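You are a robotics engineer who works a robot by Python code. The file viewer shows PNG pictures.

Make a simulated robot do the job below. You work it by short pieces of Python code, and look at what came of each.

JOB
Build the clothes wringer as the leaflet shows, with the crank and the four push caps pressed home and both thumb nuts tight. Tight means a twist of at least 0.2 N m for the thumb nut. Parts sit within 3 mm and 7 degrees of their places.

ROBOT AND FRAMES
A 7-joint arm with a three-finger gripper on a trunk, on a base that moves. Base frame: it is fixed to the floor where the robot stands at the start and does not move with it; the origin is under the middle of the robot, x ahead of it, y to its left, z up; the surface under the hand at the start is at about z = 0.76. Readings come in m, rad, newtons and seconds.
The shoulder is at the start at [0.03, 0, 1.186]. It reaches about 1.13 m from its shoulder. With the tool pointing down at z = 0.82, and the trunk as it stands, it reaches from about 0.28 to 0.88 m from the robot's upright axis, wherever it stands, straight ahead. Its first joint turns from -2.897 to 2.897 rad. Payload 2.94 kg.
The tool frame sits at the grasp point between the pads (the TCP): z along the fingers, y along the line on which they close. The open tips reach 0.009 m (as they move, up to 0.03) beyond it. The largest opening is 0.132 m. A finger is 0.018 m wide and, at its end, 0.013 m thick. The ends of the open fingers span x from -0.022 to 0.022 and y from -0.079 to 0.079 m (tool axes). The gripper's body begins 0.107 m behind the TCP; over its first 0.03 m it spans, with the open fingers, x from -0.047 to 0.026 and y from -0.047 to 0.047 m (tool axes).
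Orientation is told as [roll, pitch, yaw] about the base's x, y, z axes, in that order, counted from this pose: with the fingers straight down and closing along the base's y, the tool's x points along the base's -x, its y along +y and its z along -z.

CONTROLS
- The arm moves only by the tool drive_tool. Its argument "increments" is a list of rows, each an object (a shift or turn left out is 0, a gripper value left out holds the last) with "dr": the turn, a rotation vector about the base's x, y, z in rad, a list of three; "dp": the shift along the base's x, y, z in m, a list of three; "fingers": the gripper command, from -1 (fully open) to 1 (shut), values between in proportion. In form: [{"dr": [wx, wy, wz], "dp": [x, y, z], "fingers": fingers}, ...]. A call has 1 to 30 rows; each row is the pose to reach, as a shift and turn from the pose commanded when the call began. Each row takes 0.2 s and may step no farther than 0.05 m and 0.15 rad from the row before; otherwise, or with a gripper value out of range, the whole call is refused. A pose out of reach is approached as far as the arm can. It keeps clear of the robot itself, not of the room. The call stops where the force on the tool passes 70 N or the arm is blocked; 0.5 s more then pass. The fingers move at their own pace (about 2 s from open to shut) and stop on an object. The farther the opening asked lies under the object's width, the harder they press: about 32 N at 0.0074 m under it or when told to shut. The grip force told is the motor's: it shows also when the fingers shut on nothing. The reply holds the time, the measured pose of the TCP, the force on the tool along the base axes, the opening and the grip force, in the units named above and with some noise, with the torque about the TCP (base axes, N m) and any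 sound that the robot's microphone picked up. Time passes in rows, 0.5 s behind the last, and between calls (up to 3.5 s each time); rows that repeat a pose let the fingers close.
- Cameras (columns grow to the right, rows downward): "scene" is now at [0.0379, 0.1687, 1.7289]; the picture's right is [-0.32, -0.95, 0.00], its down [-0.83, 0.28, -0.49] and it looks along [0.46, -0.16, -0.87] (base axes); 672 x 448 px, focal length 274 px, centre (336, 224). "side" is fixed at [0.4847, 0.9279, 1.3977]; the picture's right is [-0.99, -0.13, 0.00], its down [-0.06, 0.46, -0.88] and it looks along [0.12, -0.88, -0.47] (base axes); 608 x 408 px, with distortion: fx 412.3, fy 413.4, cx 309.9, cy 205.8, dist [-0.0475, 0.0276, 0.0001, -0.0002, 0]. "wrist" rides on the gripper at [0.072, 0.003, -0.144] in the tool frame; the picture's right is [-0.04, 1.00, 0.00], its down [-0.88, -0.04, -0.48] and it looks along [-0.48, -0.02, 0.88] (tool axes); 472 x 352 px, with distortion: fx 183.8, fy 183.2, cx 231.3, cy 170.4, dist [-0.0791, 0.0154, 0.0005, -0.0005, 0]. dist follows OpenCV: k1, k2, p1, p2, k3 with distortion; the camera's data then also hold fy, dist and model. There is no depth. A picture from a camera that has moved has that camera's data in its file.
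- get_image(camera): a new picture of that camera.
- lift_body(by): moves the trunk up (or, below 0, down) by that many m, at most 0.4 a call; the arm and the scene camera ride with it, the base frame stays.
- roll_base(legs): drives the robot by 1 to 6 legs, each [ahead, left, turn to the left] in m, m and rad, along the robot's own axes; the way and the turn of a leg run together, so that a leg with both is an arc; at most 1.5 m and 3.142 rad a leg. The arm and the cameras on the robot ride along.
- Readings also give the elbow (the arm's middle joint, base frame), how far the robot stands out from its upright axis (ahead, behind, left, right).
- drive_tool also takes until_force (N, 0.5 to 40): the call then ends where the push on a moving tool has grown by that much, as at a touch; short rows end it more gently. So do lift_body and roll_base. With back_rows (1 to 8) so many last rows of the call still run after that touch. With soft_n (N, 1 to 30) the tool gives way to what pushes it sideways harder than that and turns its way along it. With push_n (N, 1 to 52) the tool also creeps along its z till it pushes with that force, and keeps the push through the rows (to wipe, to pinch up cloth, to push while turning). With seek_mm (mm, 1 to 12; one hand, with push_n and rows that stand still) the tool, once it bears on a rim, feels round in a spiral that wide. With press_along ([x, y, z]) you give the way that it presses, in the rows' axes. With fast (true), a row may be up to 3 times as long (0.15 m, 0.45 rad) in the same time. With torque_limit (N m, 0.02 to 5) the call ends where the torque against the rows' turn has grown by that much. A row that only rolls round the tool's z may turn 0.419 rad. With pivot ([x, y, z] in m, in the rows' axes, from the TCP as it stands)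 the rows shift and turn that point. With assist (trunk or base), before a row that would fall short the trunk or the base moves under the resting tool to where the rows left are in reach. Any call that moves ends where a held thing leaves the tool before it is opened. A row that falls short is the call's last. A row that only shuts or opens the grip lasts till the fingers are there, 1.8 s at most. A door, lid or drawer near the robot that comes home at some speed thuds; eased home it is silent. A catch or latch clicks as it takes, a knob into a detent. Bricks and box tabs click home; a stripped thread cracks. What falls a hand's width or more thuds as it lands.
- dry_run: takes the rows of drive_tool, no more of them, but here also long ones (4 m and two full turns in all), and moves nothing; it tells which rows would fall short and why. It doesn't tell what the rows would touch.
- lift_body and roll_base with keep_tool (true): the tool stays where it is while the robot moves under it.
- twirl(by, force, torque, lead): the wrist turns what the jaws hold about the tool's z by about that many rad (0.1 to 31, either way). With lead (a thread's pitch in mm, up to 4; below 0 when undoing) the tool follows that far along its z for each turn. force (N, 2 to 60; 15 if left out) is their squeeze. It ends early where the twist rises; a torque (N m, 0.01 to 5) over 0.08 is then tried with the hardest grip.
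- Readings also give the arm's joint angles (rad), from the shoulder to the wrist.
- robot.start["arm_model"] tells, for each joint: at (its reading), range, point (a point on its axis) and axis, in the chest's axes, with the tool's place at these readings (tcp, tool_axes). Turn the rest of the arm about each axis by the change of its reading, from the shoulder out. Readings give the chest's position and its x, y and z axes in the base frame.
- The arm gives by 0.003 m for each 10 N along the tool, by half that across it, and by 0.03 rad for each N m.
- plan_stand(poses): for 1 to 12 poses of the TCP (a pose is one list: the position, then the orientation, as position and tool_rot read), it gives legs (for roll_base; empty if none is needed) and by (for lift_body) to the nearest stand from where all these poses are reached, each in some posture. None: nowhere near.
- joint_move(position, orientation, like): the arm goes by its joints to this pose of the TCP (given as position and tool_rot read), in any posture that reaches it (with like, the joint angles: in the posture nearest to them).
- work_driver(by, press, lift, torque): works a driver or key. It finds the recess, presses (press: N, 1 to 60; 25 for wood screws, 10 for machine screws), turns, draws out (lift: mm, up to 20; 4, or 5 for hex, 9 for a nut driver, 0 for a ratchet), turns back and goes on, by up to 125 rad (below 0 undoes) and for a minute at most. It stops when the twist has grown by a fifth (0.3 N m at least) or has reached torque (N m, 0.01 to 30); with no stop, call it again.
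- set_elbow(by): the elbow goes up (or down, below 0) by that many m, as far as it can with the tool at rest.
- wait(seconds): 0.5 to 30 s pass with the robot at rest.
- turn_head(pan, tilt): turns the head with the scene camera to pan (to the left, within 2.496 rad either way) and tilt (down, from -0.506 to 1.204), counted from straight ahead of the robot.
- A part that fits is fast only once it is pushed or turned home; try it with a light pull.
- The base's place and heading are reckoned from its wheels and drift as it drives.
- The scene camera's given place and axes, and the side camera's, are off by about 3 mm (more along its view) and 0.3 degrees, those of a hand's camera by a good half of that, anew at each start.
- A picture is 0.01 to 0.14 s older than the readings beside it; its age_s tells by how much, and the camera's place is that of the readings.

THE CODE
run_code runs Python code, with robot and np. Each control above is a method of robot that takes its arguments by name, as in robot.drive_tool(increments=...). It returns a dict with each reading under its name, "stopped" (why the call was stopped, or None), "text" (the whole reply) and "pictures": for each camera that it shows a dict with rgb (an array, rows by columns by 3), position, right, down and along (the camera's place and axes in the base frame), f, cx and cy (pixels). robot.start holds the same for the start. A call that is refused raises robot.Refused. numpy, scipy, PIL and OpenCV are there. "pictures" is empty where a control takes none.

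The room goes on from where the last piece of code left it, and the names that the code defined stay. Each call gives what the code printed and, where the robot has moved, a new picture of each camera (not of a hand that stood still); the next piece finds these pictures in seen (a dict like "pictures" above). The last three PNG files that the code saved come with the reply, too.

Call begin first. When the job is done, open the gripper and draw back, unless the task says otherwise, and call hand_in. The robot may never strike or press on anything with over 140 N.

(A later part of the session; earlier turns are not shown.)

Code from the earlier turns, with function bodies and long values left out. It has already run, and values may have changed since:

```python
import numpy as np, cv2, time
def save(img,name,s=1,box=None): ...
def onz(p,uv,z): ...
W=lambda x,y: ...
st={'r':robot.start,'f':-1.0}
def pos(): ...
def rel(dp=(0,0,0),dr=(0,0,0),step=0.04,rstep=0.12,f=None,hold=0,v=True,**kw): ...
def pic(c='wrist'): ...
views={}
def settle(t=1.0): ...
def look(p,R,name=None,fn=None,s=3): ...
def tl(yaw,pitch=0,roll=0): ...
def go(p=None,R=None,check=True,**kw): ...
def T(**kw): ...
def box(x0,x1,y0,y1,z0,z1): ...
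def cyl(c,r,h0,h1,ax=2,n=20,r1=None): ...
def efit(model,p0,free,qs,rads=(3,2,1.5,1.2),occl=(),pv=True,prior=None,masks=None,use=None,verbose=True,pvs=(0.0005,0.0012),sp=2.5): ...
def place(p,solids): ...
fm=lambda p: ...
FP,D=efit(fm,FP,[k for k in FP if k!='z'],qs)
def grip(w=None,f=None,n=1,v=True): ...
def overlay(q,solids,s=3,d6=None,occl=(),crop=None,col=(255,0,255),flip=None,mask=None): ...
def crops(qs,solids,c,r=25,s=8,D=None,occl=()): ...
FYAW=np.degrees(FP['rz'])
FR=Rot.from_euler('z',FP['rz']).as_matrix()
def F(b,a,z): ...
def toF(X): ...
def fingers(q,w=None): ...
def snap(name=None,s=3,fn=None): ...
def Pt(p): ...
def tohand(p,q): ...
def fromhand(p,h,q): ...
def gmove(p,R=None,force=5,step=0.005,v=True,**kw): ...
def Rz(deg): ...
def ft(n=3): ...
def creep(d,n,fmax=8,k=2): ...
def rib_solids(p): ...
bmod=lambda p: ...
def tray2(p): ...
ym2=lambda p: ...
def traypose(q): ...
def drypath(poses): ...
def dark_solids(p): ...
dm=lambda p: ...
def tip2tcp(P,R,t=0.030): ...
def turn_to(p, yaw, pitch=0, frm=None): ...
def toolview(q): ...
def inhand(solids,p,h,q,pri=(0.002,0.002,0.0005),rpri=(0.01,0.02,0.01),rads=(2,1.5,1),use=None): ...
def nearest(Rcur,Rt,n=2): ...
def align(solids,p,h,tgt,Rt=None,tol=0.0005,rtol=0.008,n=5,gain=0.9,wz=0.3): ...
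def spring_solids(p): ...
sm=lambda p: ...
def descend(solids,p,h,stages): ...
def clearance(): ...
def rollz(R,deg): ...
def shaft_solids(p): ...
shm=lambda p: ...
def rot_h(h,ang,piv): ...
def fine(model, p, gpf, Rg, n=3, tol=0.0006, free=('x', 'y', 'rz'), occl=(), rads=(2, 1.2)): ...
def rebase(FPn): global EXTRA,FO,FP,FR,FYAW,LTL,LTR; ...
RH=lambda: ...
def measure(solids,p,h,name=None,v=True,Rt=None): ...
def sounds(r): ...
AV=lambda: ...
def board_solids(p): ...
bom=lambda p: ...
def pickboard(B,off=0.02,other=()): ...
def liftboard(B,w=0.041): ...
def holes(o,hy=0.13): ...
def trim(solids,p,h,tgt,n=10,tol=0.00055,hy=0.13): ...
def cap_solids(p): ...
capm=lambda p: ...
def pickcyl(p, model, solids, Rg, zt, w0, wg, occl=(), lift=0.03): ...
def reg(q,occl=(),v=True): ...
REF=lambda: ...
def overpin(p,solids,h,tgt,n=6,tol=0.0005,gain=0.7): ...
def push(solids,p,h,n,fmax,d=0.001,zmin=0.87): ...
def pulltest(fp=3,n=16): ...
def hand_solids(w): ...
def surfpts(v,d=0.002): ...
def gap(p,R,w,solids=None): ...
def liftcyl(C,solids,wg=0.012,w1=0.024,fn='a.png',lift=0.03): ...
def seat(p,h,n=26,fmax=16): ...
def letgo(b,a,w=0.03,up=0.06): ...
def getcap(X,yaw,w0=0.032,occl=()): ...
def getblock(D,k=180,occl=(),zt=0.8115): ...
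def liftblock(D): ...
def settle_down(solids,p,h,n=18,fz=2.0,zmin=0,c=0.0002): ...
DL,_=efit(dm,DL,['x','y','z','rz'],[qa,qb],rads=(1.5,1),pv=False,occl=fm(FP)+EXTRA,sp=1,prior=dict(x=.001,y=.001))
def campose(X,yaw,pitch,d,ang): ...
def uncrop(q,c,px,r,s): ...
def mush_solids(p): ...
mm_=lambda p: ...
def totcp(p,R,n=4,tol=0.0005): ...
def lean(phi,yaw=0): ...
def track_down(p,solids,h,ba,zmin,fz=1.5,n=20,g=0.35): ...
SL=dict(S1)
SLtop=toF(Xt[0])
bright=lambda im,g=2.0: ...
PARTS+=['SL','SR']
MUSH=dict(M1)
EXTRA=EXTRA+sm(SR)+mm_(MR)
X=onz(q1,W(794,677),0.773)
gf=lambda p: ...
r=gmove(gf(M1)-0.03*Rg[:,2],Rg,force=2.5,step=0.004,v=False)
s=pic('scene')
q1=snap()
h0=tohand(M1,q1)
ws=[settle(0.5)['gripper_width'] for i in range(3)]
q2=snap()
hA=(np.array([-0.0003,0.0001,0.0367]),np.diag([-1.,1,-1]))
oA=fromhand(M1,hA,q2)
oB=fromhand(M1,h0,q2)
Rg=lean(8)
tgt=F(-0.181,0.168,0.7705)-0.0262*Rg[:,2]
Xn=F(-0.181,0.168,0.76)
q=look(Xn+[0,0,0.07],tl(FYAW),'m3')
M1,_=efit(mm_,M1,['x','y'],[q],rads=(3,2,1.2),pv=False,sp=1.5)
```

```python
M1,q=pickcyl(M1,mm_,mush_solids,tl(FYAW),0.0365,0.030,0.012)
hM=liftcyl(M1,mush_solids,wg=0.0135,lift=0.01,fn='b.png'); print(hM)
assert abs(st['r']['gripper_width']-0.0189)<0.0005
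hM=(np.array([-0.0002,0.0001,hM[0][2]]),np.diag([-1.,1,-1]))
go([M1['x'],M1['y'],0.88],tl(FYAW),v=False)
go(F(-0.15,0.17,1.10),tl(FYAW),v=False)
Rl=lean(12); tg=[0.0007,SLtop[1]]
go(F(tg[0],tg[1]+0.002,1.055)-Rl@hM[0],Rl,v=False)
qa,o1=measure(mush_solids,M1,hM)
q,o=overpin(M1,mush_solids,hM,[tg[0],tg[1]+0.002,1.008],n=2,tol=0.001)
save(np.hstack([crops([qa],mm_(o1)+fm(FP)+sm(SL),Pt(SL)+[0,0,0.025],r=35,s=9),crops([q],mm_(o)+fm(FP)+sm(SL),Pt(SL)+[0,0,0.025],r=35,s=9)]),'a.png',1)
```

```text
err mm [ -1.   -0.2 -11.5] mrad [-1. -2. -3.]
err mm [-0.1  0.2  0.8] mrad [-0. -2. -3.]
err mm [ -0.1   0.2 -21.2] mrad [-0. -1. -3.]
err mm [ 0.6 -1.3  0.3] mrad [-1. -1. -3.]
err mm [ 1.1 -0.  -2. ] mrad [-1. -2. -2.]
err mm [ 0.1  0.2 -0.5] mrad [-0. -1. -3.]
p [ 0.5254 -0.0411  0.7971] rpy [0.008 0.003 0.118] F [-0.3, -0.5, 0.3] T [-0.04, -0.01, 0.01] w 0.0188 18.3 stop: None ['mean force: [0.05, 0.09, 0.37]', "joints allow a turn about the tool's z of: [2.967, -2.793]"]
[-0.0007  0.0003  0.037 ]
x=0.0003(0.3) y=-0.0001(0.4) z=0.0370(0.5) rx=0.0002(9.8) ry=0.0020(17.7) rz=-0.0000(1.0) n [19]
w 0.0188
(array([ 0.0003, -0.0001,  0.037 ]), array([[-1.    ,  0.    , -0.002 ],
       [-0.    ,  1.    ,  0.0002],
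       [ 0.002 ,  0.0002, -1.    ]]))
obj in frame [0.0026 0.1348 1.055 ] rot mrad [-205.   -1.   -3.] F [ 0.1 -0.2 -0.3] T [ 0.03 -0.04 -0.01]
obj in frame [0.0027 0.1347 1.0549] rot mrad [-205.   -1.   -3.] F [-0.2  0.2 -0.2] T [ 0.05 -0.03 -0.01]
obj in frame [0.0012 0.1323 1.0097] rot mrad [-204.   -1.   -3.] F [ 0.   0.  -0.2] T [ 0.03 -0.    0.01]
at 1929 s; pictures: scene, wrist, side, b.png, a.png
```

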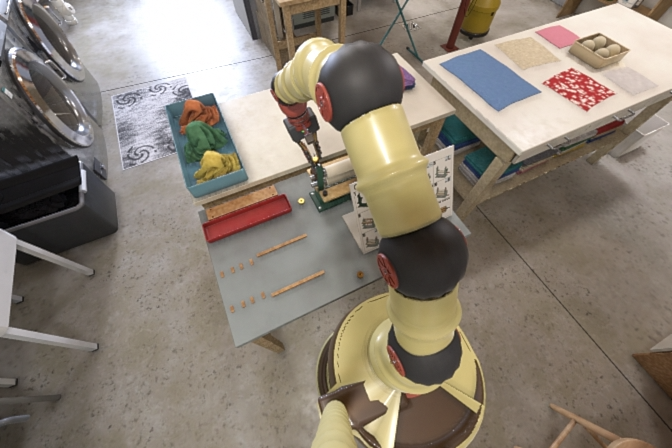

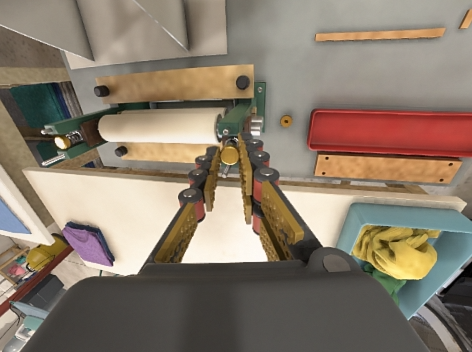

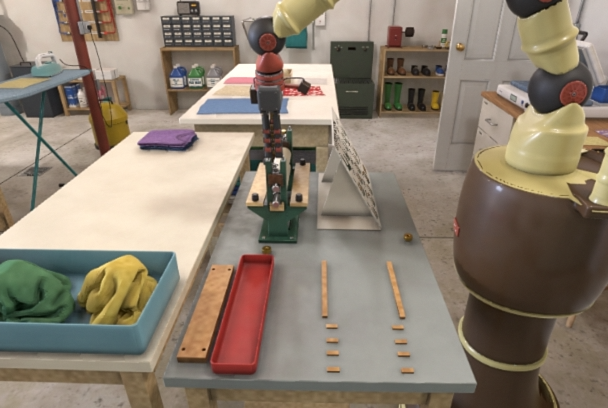

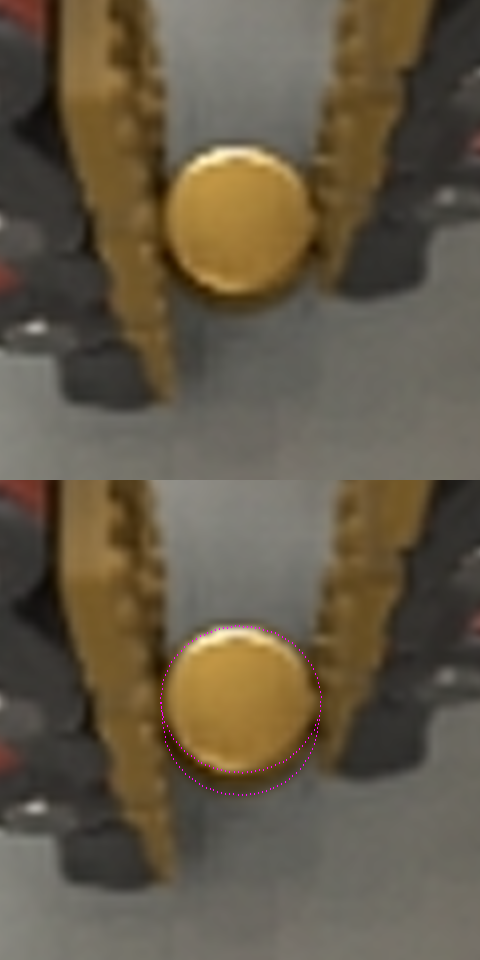

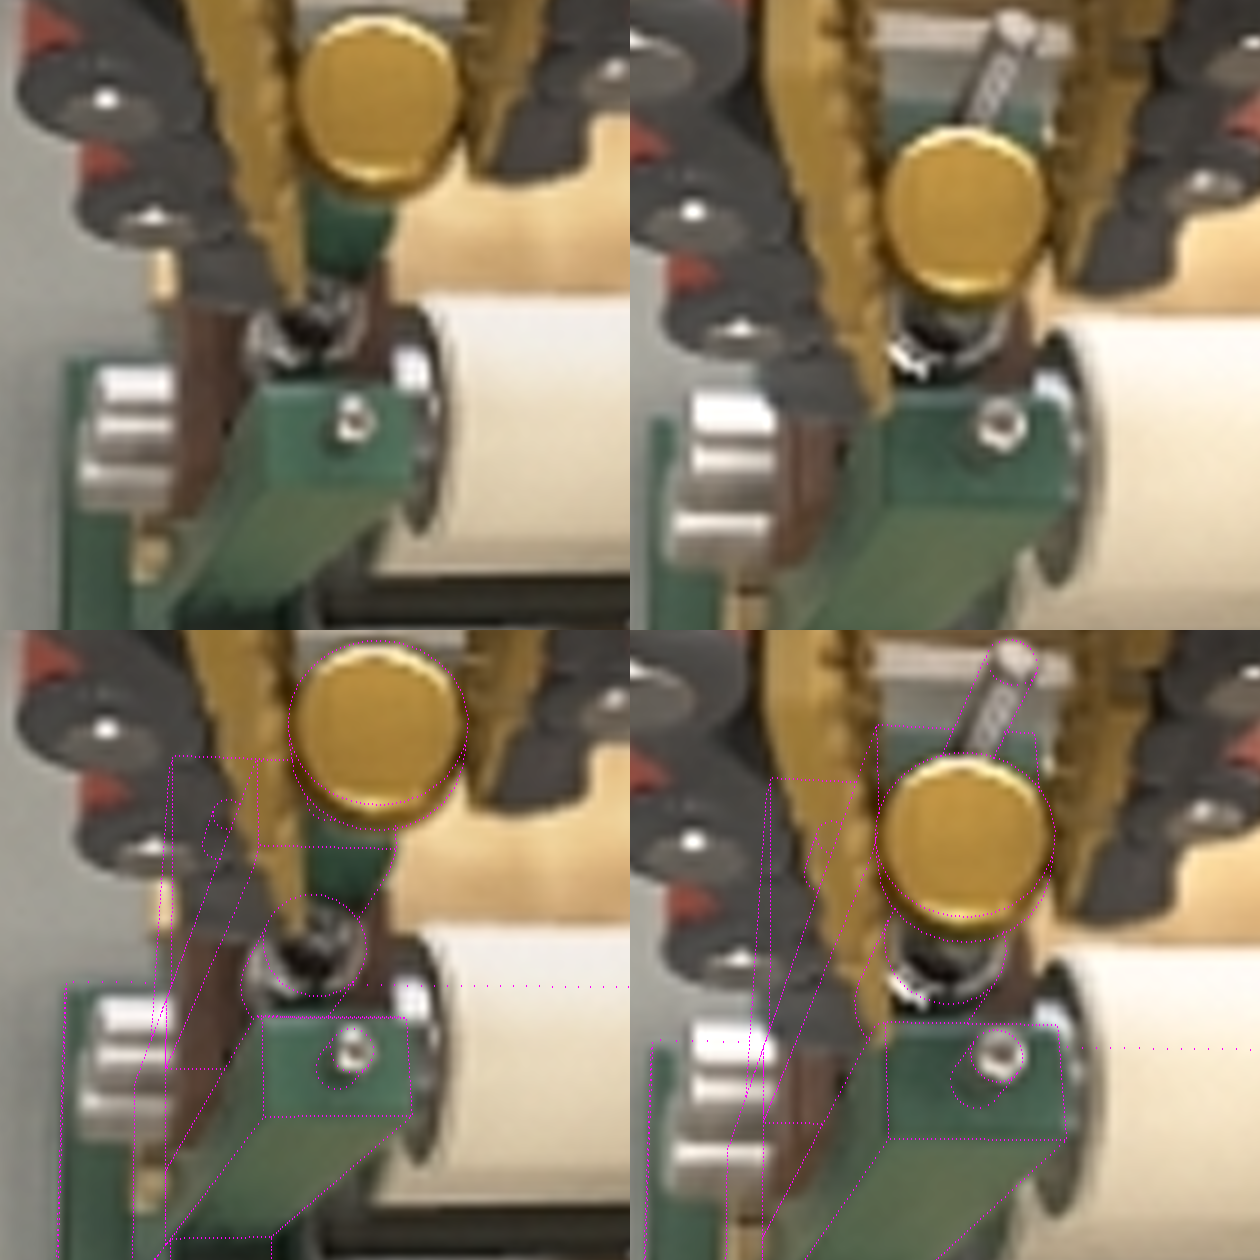

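```python
q,o=overpin(M1,mush_solids,hM,[tg[0],tg[1]+0.0012,0.999],n=2,tol=0.0007)
q,o=track_down(M1,mush_solids,hM,[tg[0],tg[1]+0.001],0.9935)
print('--')
q,o=overpin(M1,mush_solids,hM,[tg[0],tg[1]+0.0002,0.992],n=4,tol=0.0005)
print('--')
q,o=track_down(M1,mush_solids,hM,[tg[0]-0.0002,tg[1]],0.9855,fz=1.2)
save(crops([q],mm_(o)+fm(FP)+sm(SL),Pt(SL)+[0,0,0.025],r=35,s=9),'a.png',1)
```

```text
obj in frame [0.0012 0.1324 1.0097] rot mrad [-204.   -1.   -3.] F [-0.  -0.1 -0.4] T [0.05 0.   0.03]
obj in frame [-0.0003  0.1318  0.9997] rot mrad [-204.   -1.   -3.] F [-0.  -0.1 -0.4] T [-0.03 -0.01  0.03]
obj in frame [0.0012 0.1318 0.9991] rot mrad [-204.   -1.   -3.] F [-0.2 -0.1 -0.4] T [-0.03  0.01 -0.03]
obj in frame [0.0014 0.1321 0.998 ] rot mrad [-204.   -1.   -4.] F [-0.4 -0.1 -0.5] T [-0.   -0.01  0.02]
obj in frame [0.0005 0.1315 0.9967] rot mrad [-204.   -1.   -3.] F [ 0.1 -0.  -0.4] T [ 0.03 -0.03 -0.01]
obj in frame [0.0004 0.1321 0.9957] rot mrad [-204.   -2.   -3.] F [ 0.1  0.1 -0.2] T [-0.01  0.01 -0.02]
obj in frame [-0.0001  0.1318  0.9947] rot mrad [-205.   -2.   -2.] F [ 0.2 -0.1 -0.4] T [ 0.03 -0.02 -0.01]
obj in frame [0.0005 0.1317 0.9935] rot mrad [-204.   -2.   -3.] F [-0.   0.  -0.4] T [0.   0.02 0.02]
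--
obj in frame [0.0005 0.1317 0.9935] rot mrad [-204.   -2.   -3.] F [-0.2 -0.3 -0.1] T [ 0.01 -0.    0.02]
obj in frame [0.0009 0.1309 0.9929] rot mrad [-203.   -2.   -2.] F [ 0.1 -0.1 -0.3] T [-0.02 -0.01  0.01]
--
obj in frame [0.0006 0.1306 0.992 ] rot mrad [-204.   -1.   -3.] F [-0.2  0.2 -0.1] T [0.01 0.02 0.02]
obj in frame [0.0006 0.131  0.9912] rot mrad [-204.   -2.   -3.] F [-0.1  0.1 -0.1] T [0. 0. 0.]
obj in frame [0.0009 0.1305 0.9894] rot mrad [-204.   -1.   -3.] F [ 0.   0.2 -0.6] T [ 0.02  0.03 -0.01]
obj in frame [0.0007 0.1311 0.9888] rot mrad [-205.   -1.   -3.] F [ 0.  -0.  -0.3] T [-0.02 -0.02 -0.01]
obj in frame [0.0004 0.1311 0.9877] rot mrad [-203.   -1.   -2.] F [ 0.1 -0.2 -0.6] T [-0.02  0.   -0.01]
obj in frame [0.001  0.1306 0.9864] rot mrad [-204.   -2.   -2.] F [-0.2  1.1 -0.4] T [0.01 0.01 0.02]
obj in frame [0.0007 0.1305 0.9861] rot mrad [-203.   -3.   -1.] F [0.2 1.9 0.6] T [ 0.09 -0.01  0.06]
obj in frame [0.0004 0.1305 0.9861] rot mrad [-202.   -4.   -1.] F [0.1 1.8 3.2] T [0.03 0.02 0.06]
at 1952 s; pictures: scene, wrist, side, a.png
```

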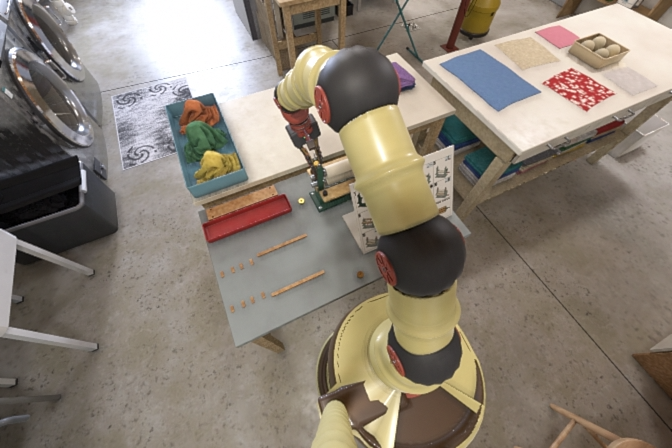

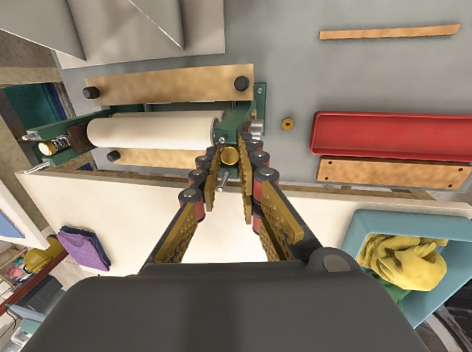

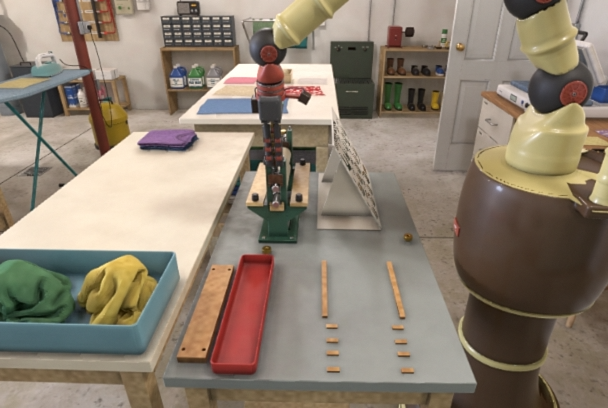

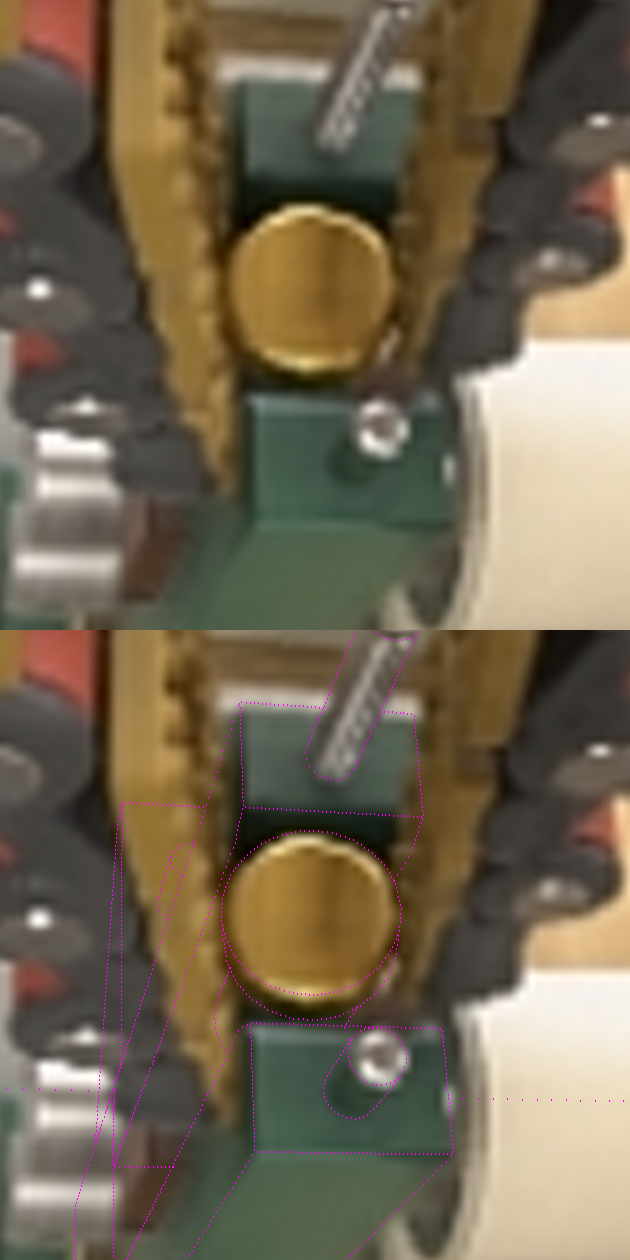

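```python
rel(FR@[0,0.0004,0.0008],v=False); print(ft(1))
grip(0.022,n=2,v=False); grip(0.029,n=2); settle(); q1=snap(); print(ft(1),sounds(st['r']))
ML=dict(MUSH); ML.update(zip('xyz',F(0.0007,tg[1],0.9835)))
r=rel(FR@[0,0.002,0.04],step=0.003,until_force=3,v=False)
settle(); q2=reg(snap(),occl=EXTRA)
go(F(0,0.19,1.09),tl(FYAW-40),v=False); grip(0.10,v=False)
p,R=campose(F(0,0.13,0.985),FYAW-90,-38,0.16,52); print(toF(p),gap(p,R,0.10))
go(p+FR@[0,0.04,0.05],R,v=False)
r=gmove(p,R,force=3,step=0.005,v=False); settle(1); qa=reg(snap('ml'),occl=EXTRA)
save(np.hstack([crops([qa],mm_(ML)+sm(SL)+fm(FP)+dm(DL),Pt(SL)+[0,0,0.015],r=40,s=9),crops([q2],mm_(ML)+fm(FP),Pt(ML)+[0,0,0.01],r=40,s=9)]),'a.png',1)
```

```text
(array([-0.3017, -0.2568,  2.43  ]), array([-0.0497,  0.0058, -0.01  ]))
p [ 0.7085 -0.0501  1.0217] rpy [-0.205  0.001  0.115] F [-0.2, 0.1, 0.6] T [0.0, 0.05, 0.03] w 0.0291 0.1 stop: None ['mean force: [-0.08, 0.09, 0.18]', "joints allow a turn about the tool's z of: [2.793, -3.142]"]
(array([-0.3557, -0.0291, -0.25  ]), array([0.0134, 0.0286, 0.    ])) []
reg dTCP mm [-0.8  1.1  0.4] mrad [-0.1 -1.2 -0.9]
[-0.003   0.1107  1.0144] {'two': 19.0, 'thumb': 25.0, 'two_up': 24.0, 'thumb_up': 33.0, 'palm': 58.0, 'body': 79.0, 'cam': 76.0}
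reg dTCP mm [-0.   1.7 -0.6] mrad [-0.5  0.9 -2.5]
at 1971 s; pictures: scene, wrist, side, a.png
```

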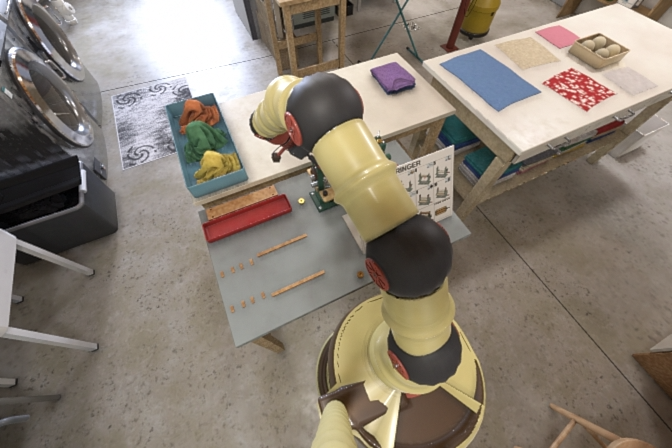

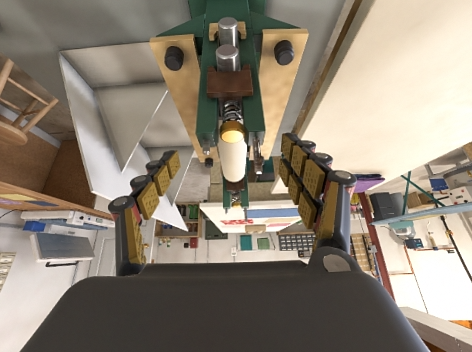

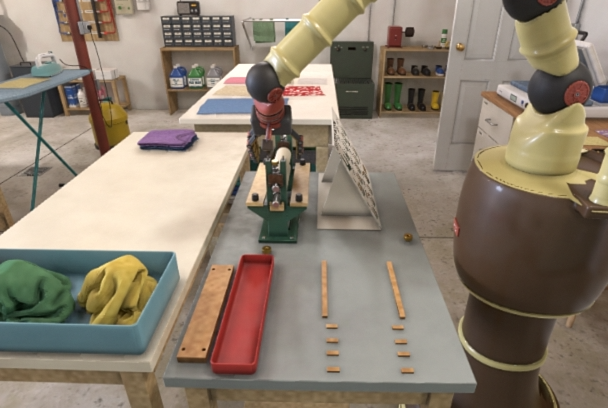

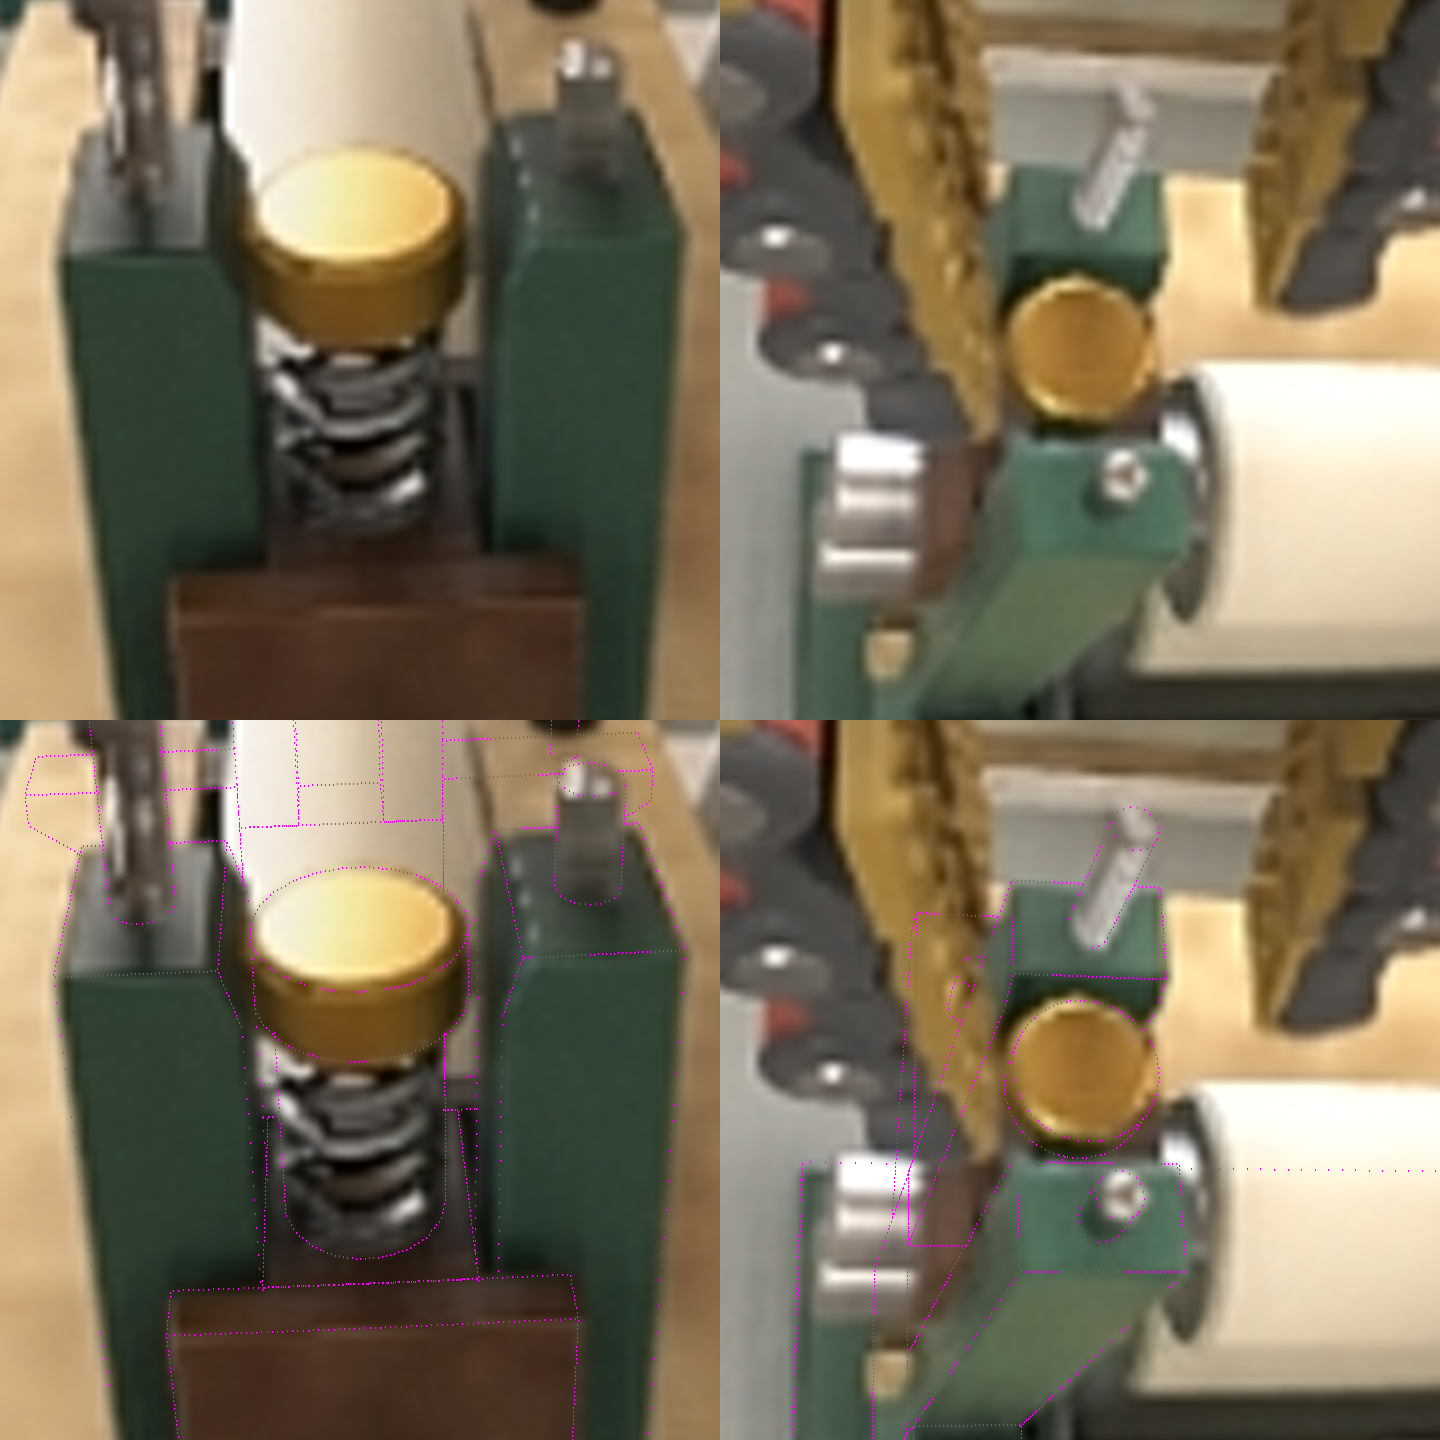

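```python
PARTS.append('ML'); EXTRA=EXTRA+sm(SL)+mm_(ML)
go(p+FR@[0,0.05,0.07],R,v=False)
go([0.70,0.17,1.05],tl(FYAW-50),v=False)
qs=[]
for pp,R in [([0.76,0.20,0.90],tl(FYAW-85)),([0.76,0.29,0.90],tl(FYAW-85,-5)),([0.78,0.27,0.88],tl(FYAW,-10))]:
    try: qs.append(look(pp,R,'bm%d'%len(qs)))
    except RuntimeError as e: print(e)
for i,q in enumerate(qs): save(overlay(q,[],3),'abc'[i]+'.png',1)
```

```text
at 1983 s; pictures: scene, wrist, side, a.png, b.png, c.png
```

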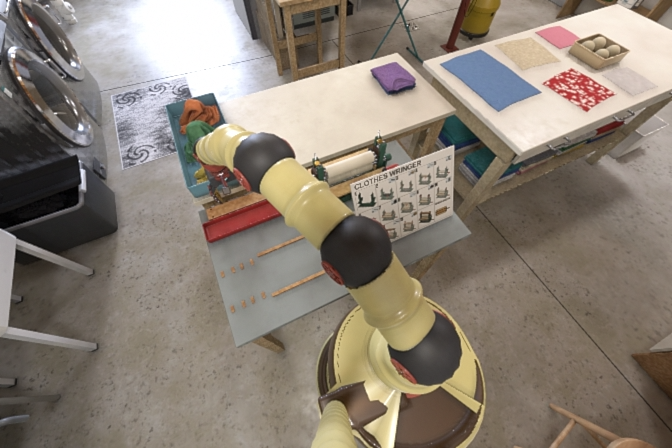

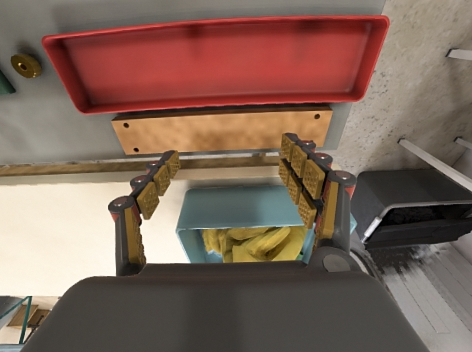

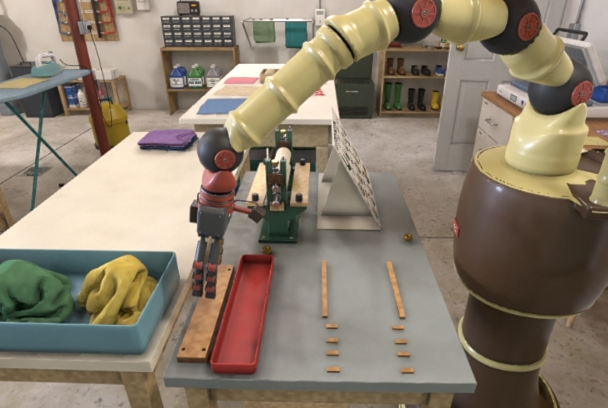

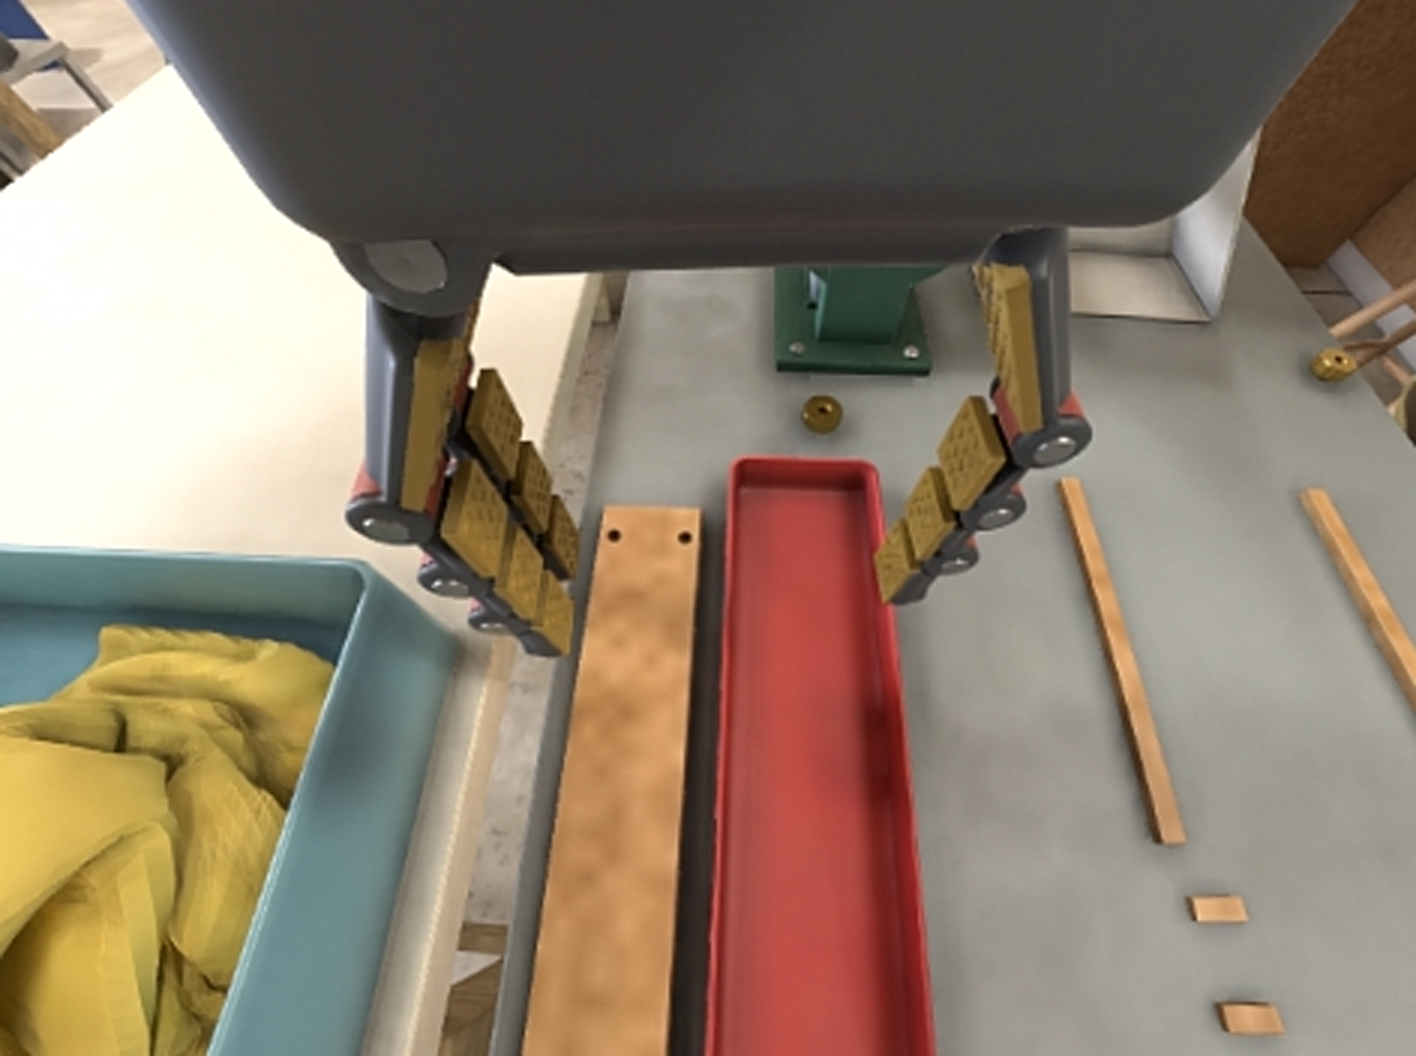

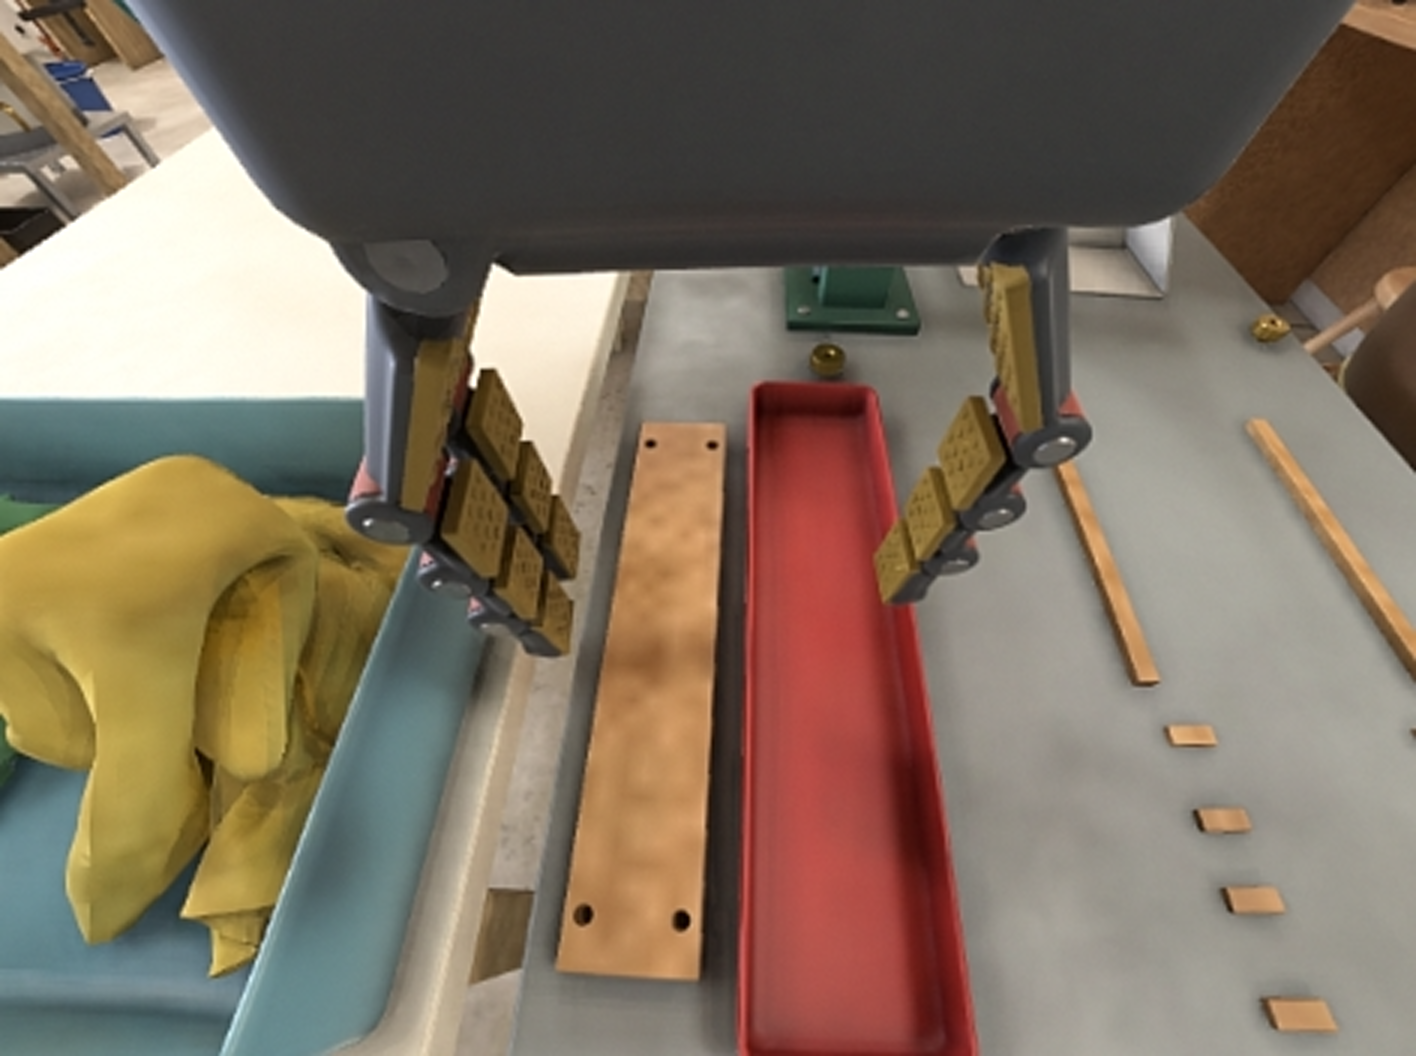

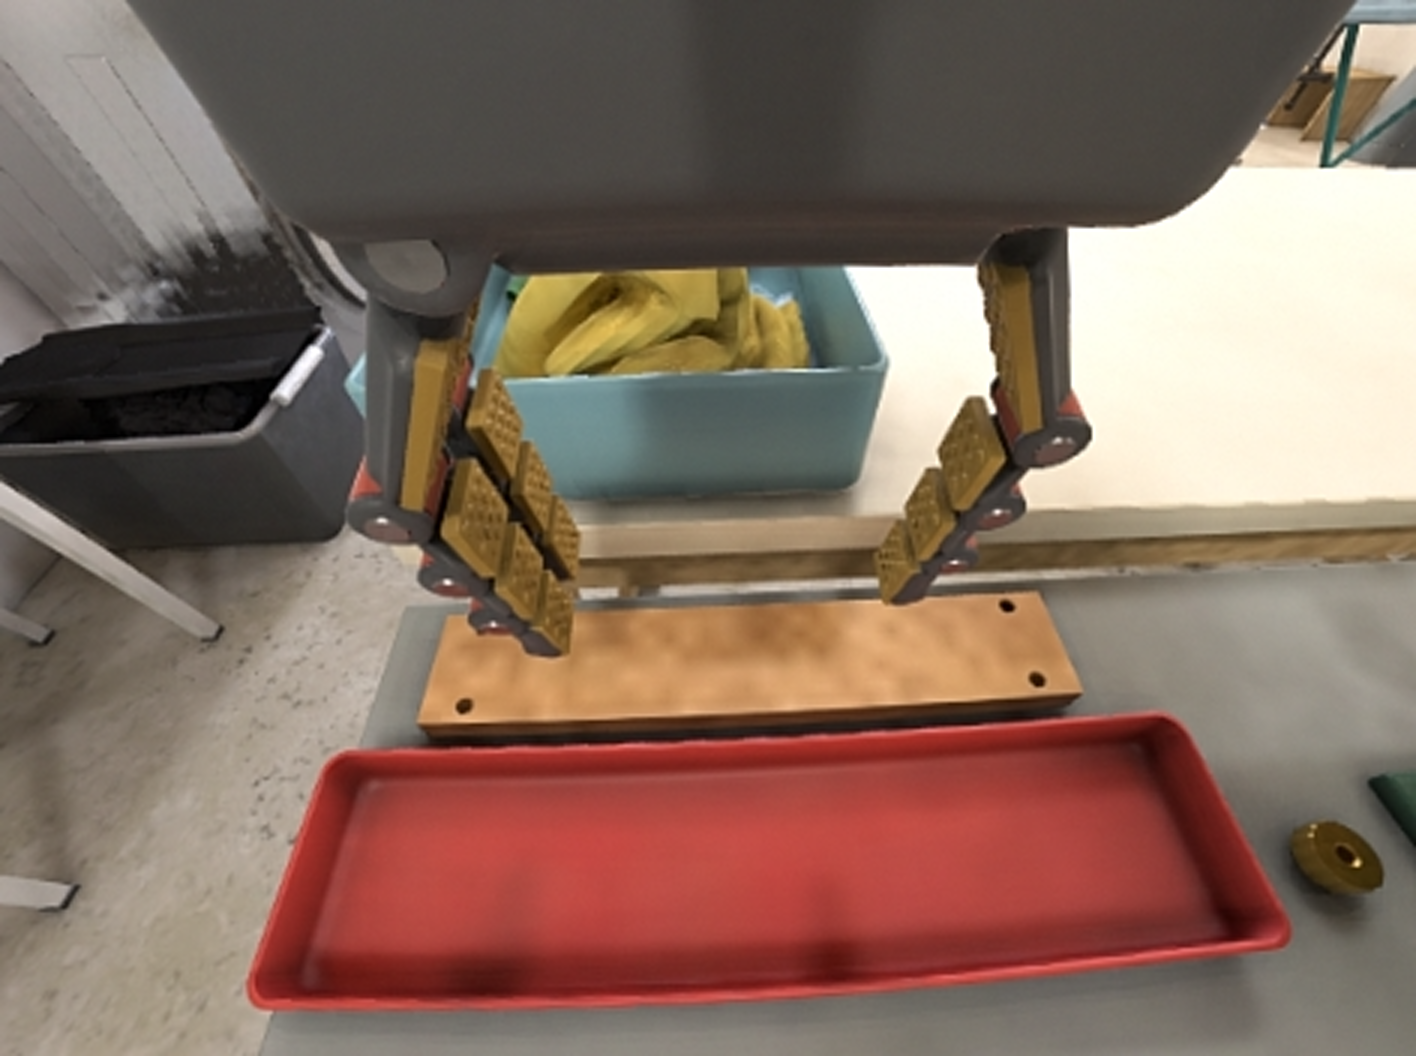

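```python
def TT(**kw):
    X,r=T(**kw); print(toF(X),np.abs(r).max().round(1)); return X
H1=TT(bm0=(614,536),bm1=(650,443),bm2=(1007,606)); H2=TT(bm0=(685,538),bm1=(712,445),bm2=(1037,680)); H4=TT(bm1=(681,920),bm2=(464,706))
print('rim'); TT(bm0=(735,461),bm1=(755,384),bm2=(1172,715)); TT(bm0=(873,463),bm1=(874,388),bm2=(1289,938))
print('basket'); TT(bm0=(366,566),bm2=(886,362)); TT(bm0=(462,640),bm2=(855,488))
def beam_solids(p): return [box(-p['w'],p['w'],-p['l'],p['l'],0,p['h'])]+[cyl((m*p['hx'],s*p['hy']),p['hr'],p['h']-0.0001,p['h']+0.0001) for s in(1,-1) for m in(1,-1)]
bem=lambda p:place(p,beam_solids(p))
c=(H1+H4)/2; d=H4-H2
BM=dict(x=c[0],y=c[1],z=0.76,rz=np.arctan2(d[1],d[0])-np.pi/2,w=0.028,l=0.146,h=c[2]-0.76,hx=0.02,hy=0.13,hr=0.0038,rx=0,ry=0)
BM,D=efit(bem,BM,['x','y','rz','w','l','h','hx','hy','hr'],qs,rads=(3,2,1.2),sp=2)
print(toF(Pt(BM)),np.degrees(BM['rz'])-FYAW)
save(np.hstack([overlay(qs[1],bem(BM),3,D[1])[350:1056,450:900],overlay(qs[2],bem(BM),3,D[2])[350:1056,350:1150]]),'a.png',1)
```

```text
[0.1481 0.3049 0.7745] 0.4
[0.1078 0.3046 0.7741] 0.3
[0.1068 0.565  0.7766] 0.3
rim
[0.0812 0.2618 0.7898] 0.3
[0.0012 0.2589 0.7873] 0.9
basket
[0.2086 0.3764 0.8767] 0.2
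[0.2023 0.3792 0.807 ] 0.5
x=0.8002(0.4) y=0.2605(0.4) rz=0.1190(0.9) w=0.0279(0.1) l=0.1497(0.4) h=0.0154(0.5) hx=0.0200(0.1) hy=0.1299(0.3) hr=0.0035(0.1) n [278, 405, 347]
[0.1274 0.4353 0.76  ] 0.18134663976850796
at 1983 s; pictures: a.png
```

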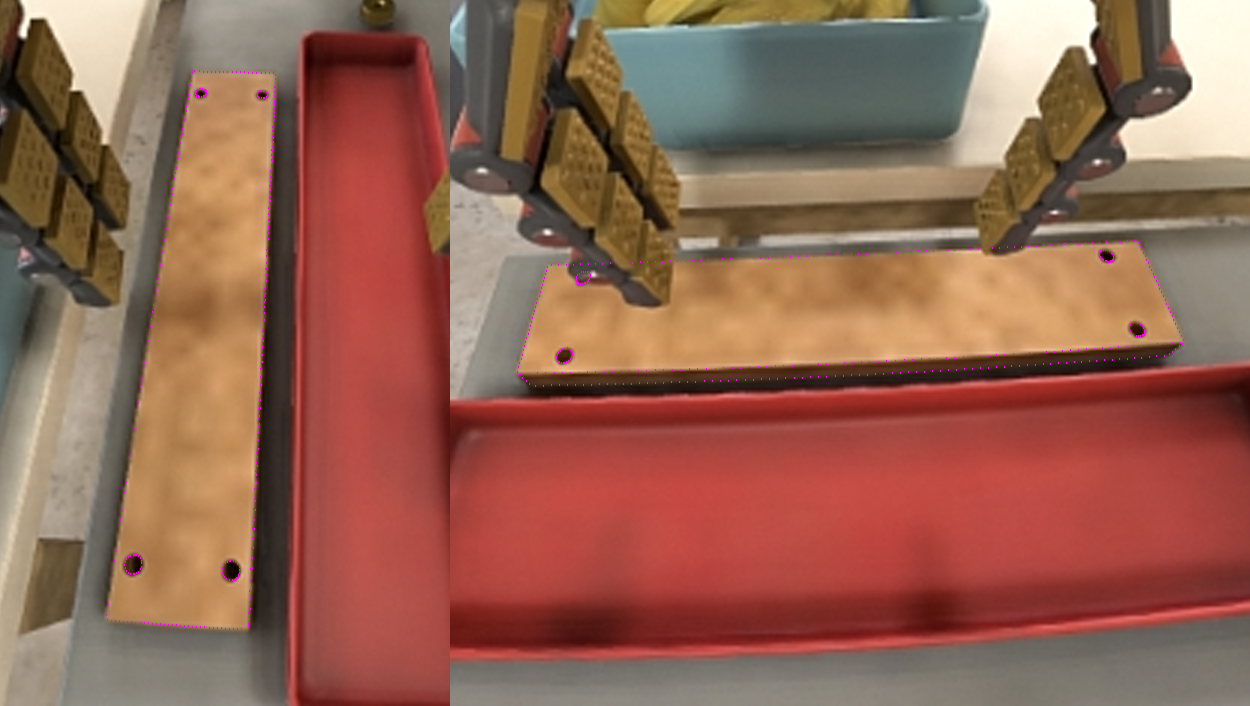

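```python
for z in(0.787,0.790):
    print(z,[toF(onz(views['bm1'],W(*p),z))[:2] for p in((748,450),(745,600),(742,750),(739,900))],[toF(onz(views['bm0'],W(*p),z))[:2] for p in((724,600),(716,800),(709,1000))],[toF(onz(views['bm2'],W(*p),z))[:2] for p in((500,746),(750,738),(1000,723))])
q=views['bm1']; print([toF(onz(q,W(*p),0.80))[:2] for p in((540,640),(520,740),(500,850))])
q=views['bm0']; print([toF(onz(q,W(*p),0.80))[:2] for p in((490,740),(470,860),(450,960))])
# finger shape from the side picture is not sharp; use the wrist view at an opening near the beam's width
go([0.76,0.26,0.93],tl(FYAW-85),v=False); grip(0.06,v=False); settle(); q=snap('w60b')
save(overlay(q,fingers(q),6)[900:1400,900:1900],'a.png',1)
```

```text
0.787 [array([0.0851, 0.3202]), array([0.0849, 0.4238]), array([0.0847, 0.4984]), array([0.0844, 0.5564])] [array([0.0836, 0.3464]), array([0.0833, 0.4399]), array([0.0826, 0.5124])] [array([0.0845, 0.5413]), array([0.0845, 0.44  ]), array([0.0847, 0.336 ])]
0.79 [array([0.0851, 0.323 ]), array([0.085 , 0.4254]), array([0.0847, 0.4991]), array([0.0845, 0.5564])] [array([0.0836, 0.3476]), array([0.0832, 0.4401]), array([0.0826, 0.5117])] [array([0.0835, 0.5402]), array([0.0835, 0.4402]), array([0.0837, 0.3376])]
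[array([0.1805, 0.4559]), array([0.1794, 0.5021]), array([0.1779, 0.5447])]
[array([0.1821, 0.422 ]), array([0.1802, 0.4689]), array([0.1804, 0.5034])]
at 1988 s; pictures: scene, wrist, side, a.png
```

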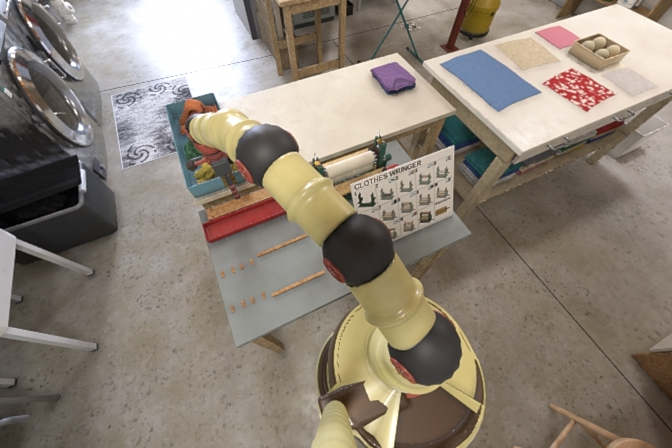

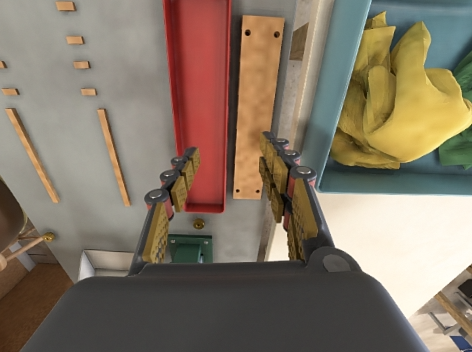

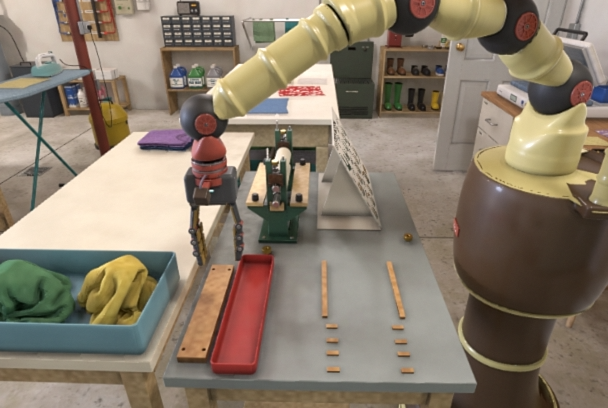

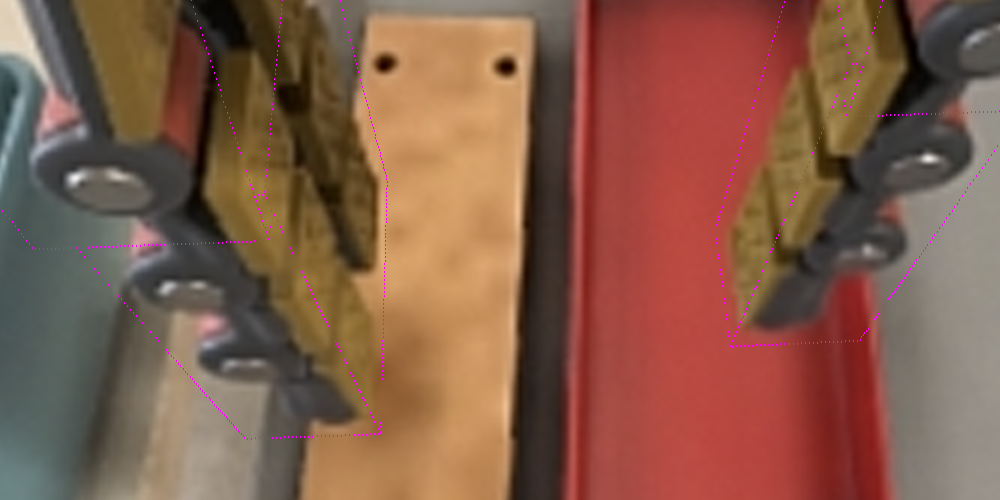

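```python
grip(0.035,v=False)
go([0.73,0.24,0.96],tl(FYAW),v=False)
Rg=tl(FYAW+90)
go(F(0.0687,0.435,0.87),Rg,v=False)
gf=lambda p,dz=0:Pt(p)+FR@[-0.028-0.0134-0.0175,0,0]+[0,0,0.038+dz]
BM.update(h=0.015,l=0.15,w=0.028,hy=0.13,hr=0.0036)
BM,q=fine(bem,BM,lambda p:gf(p,0.026),Rg,n=3,tol=0.0007,rads=(3,2,1.2))
print(toF(Pt(BM)),toF(q['tcp']))
TR=[np.array([F(b,a,z) for b in(0.002,0.0845) for a in(0.259,0.60) for z in(0.786,0.788)])]
save(overlay(q,bem(BM)+TR,3),'a.png',1)
```

```text
err mm [ -0.7   1.6 -47.4] mrad [-1. -5.  1.]
err mm [ 1.1  0.3 -1.1] mrad [-1. -4.  1.]
err mm [ 0.2  0.2 -0.3] mrad [-1. -6.  1.]
[0.1268 0.4359 0.76  ] [0.0677 0.4358 0.8243]
at 2003 s; pictures: scene, wrist, side, a.png
```

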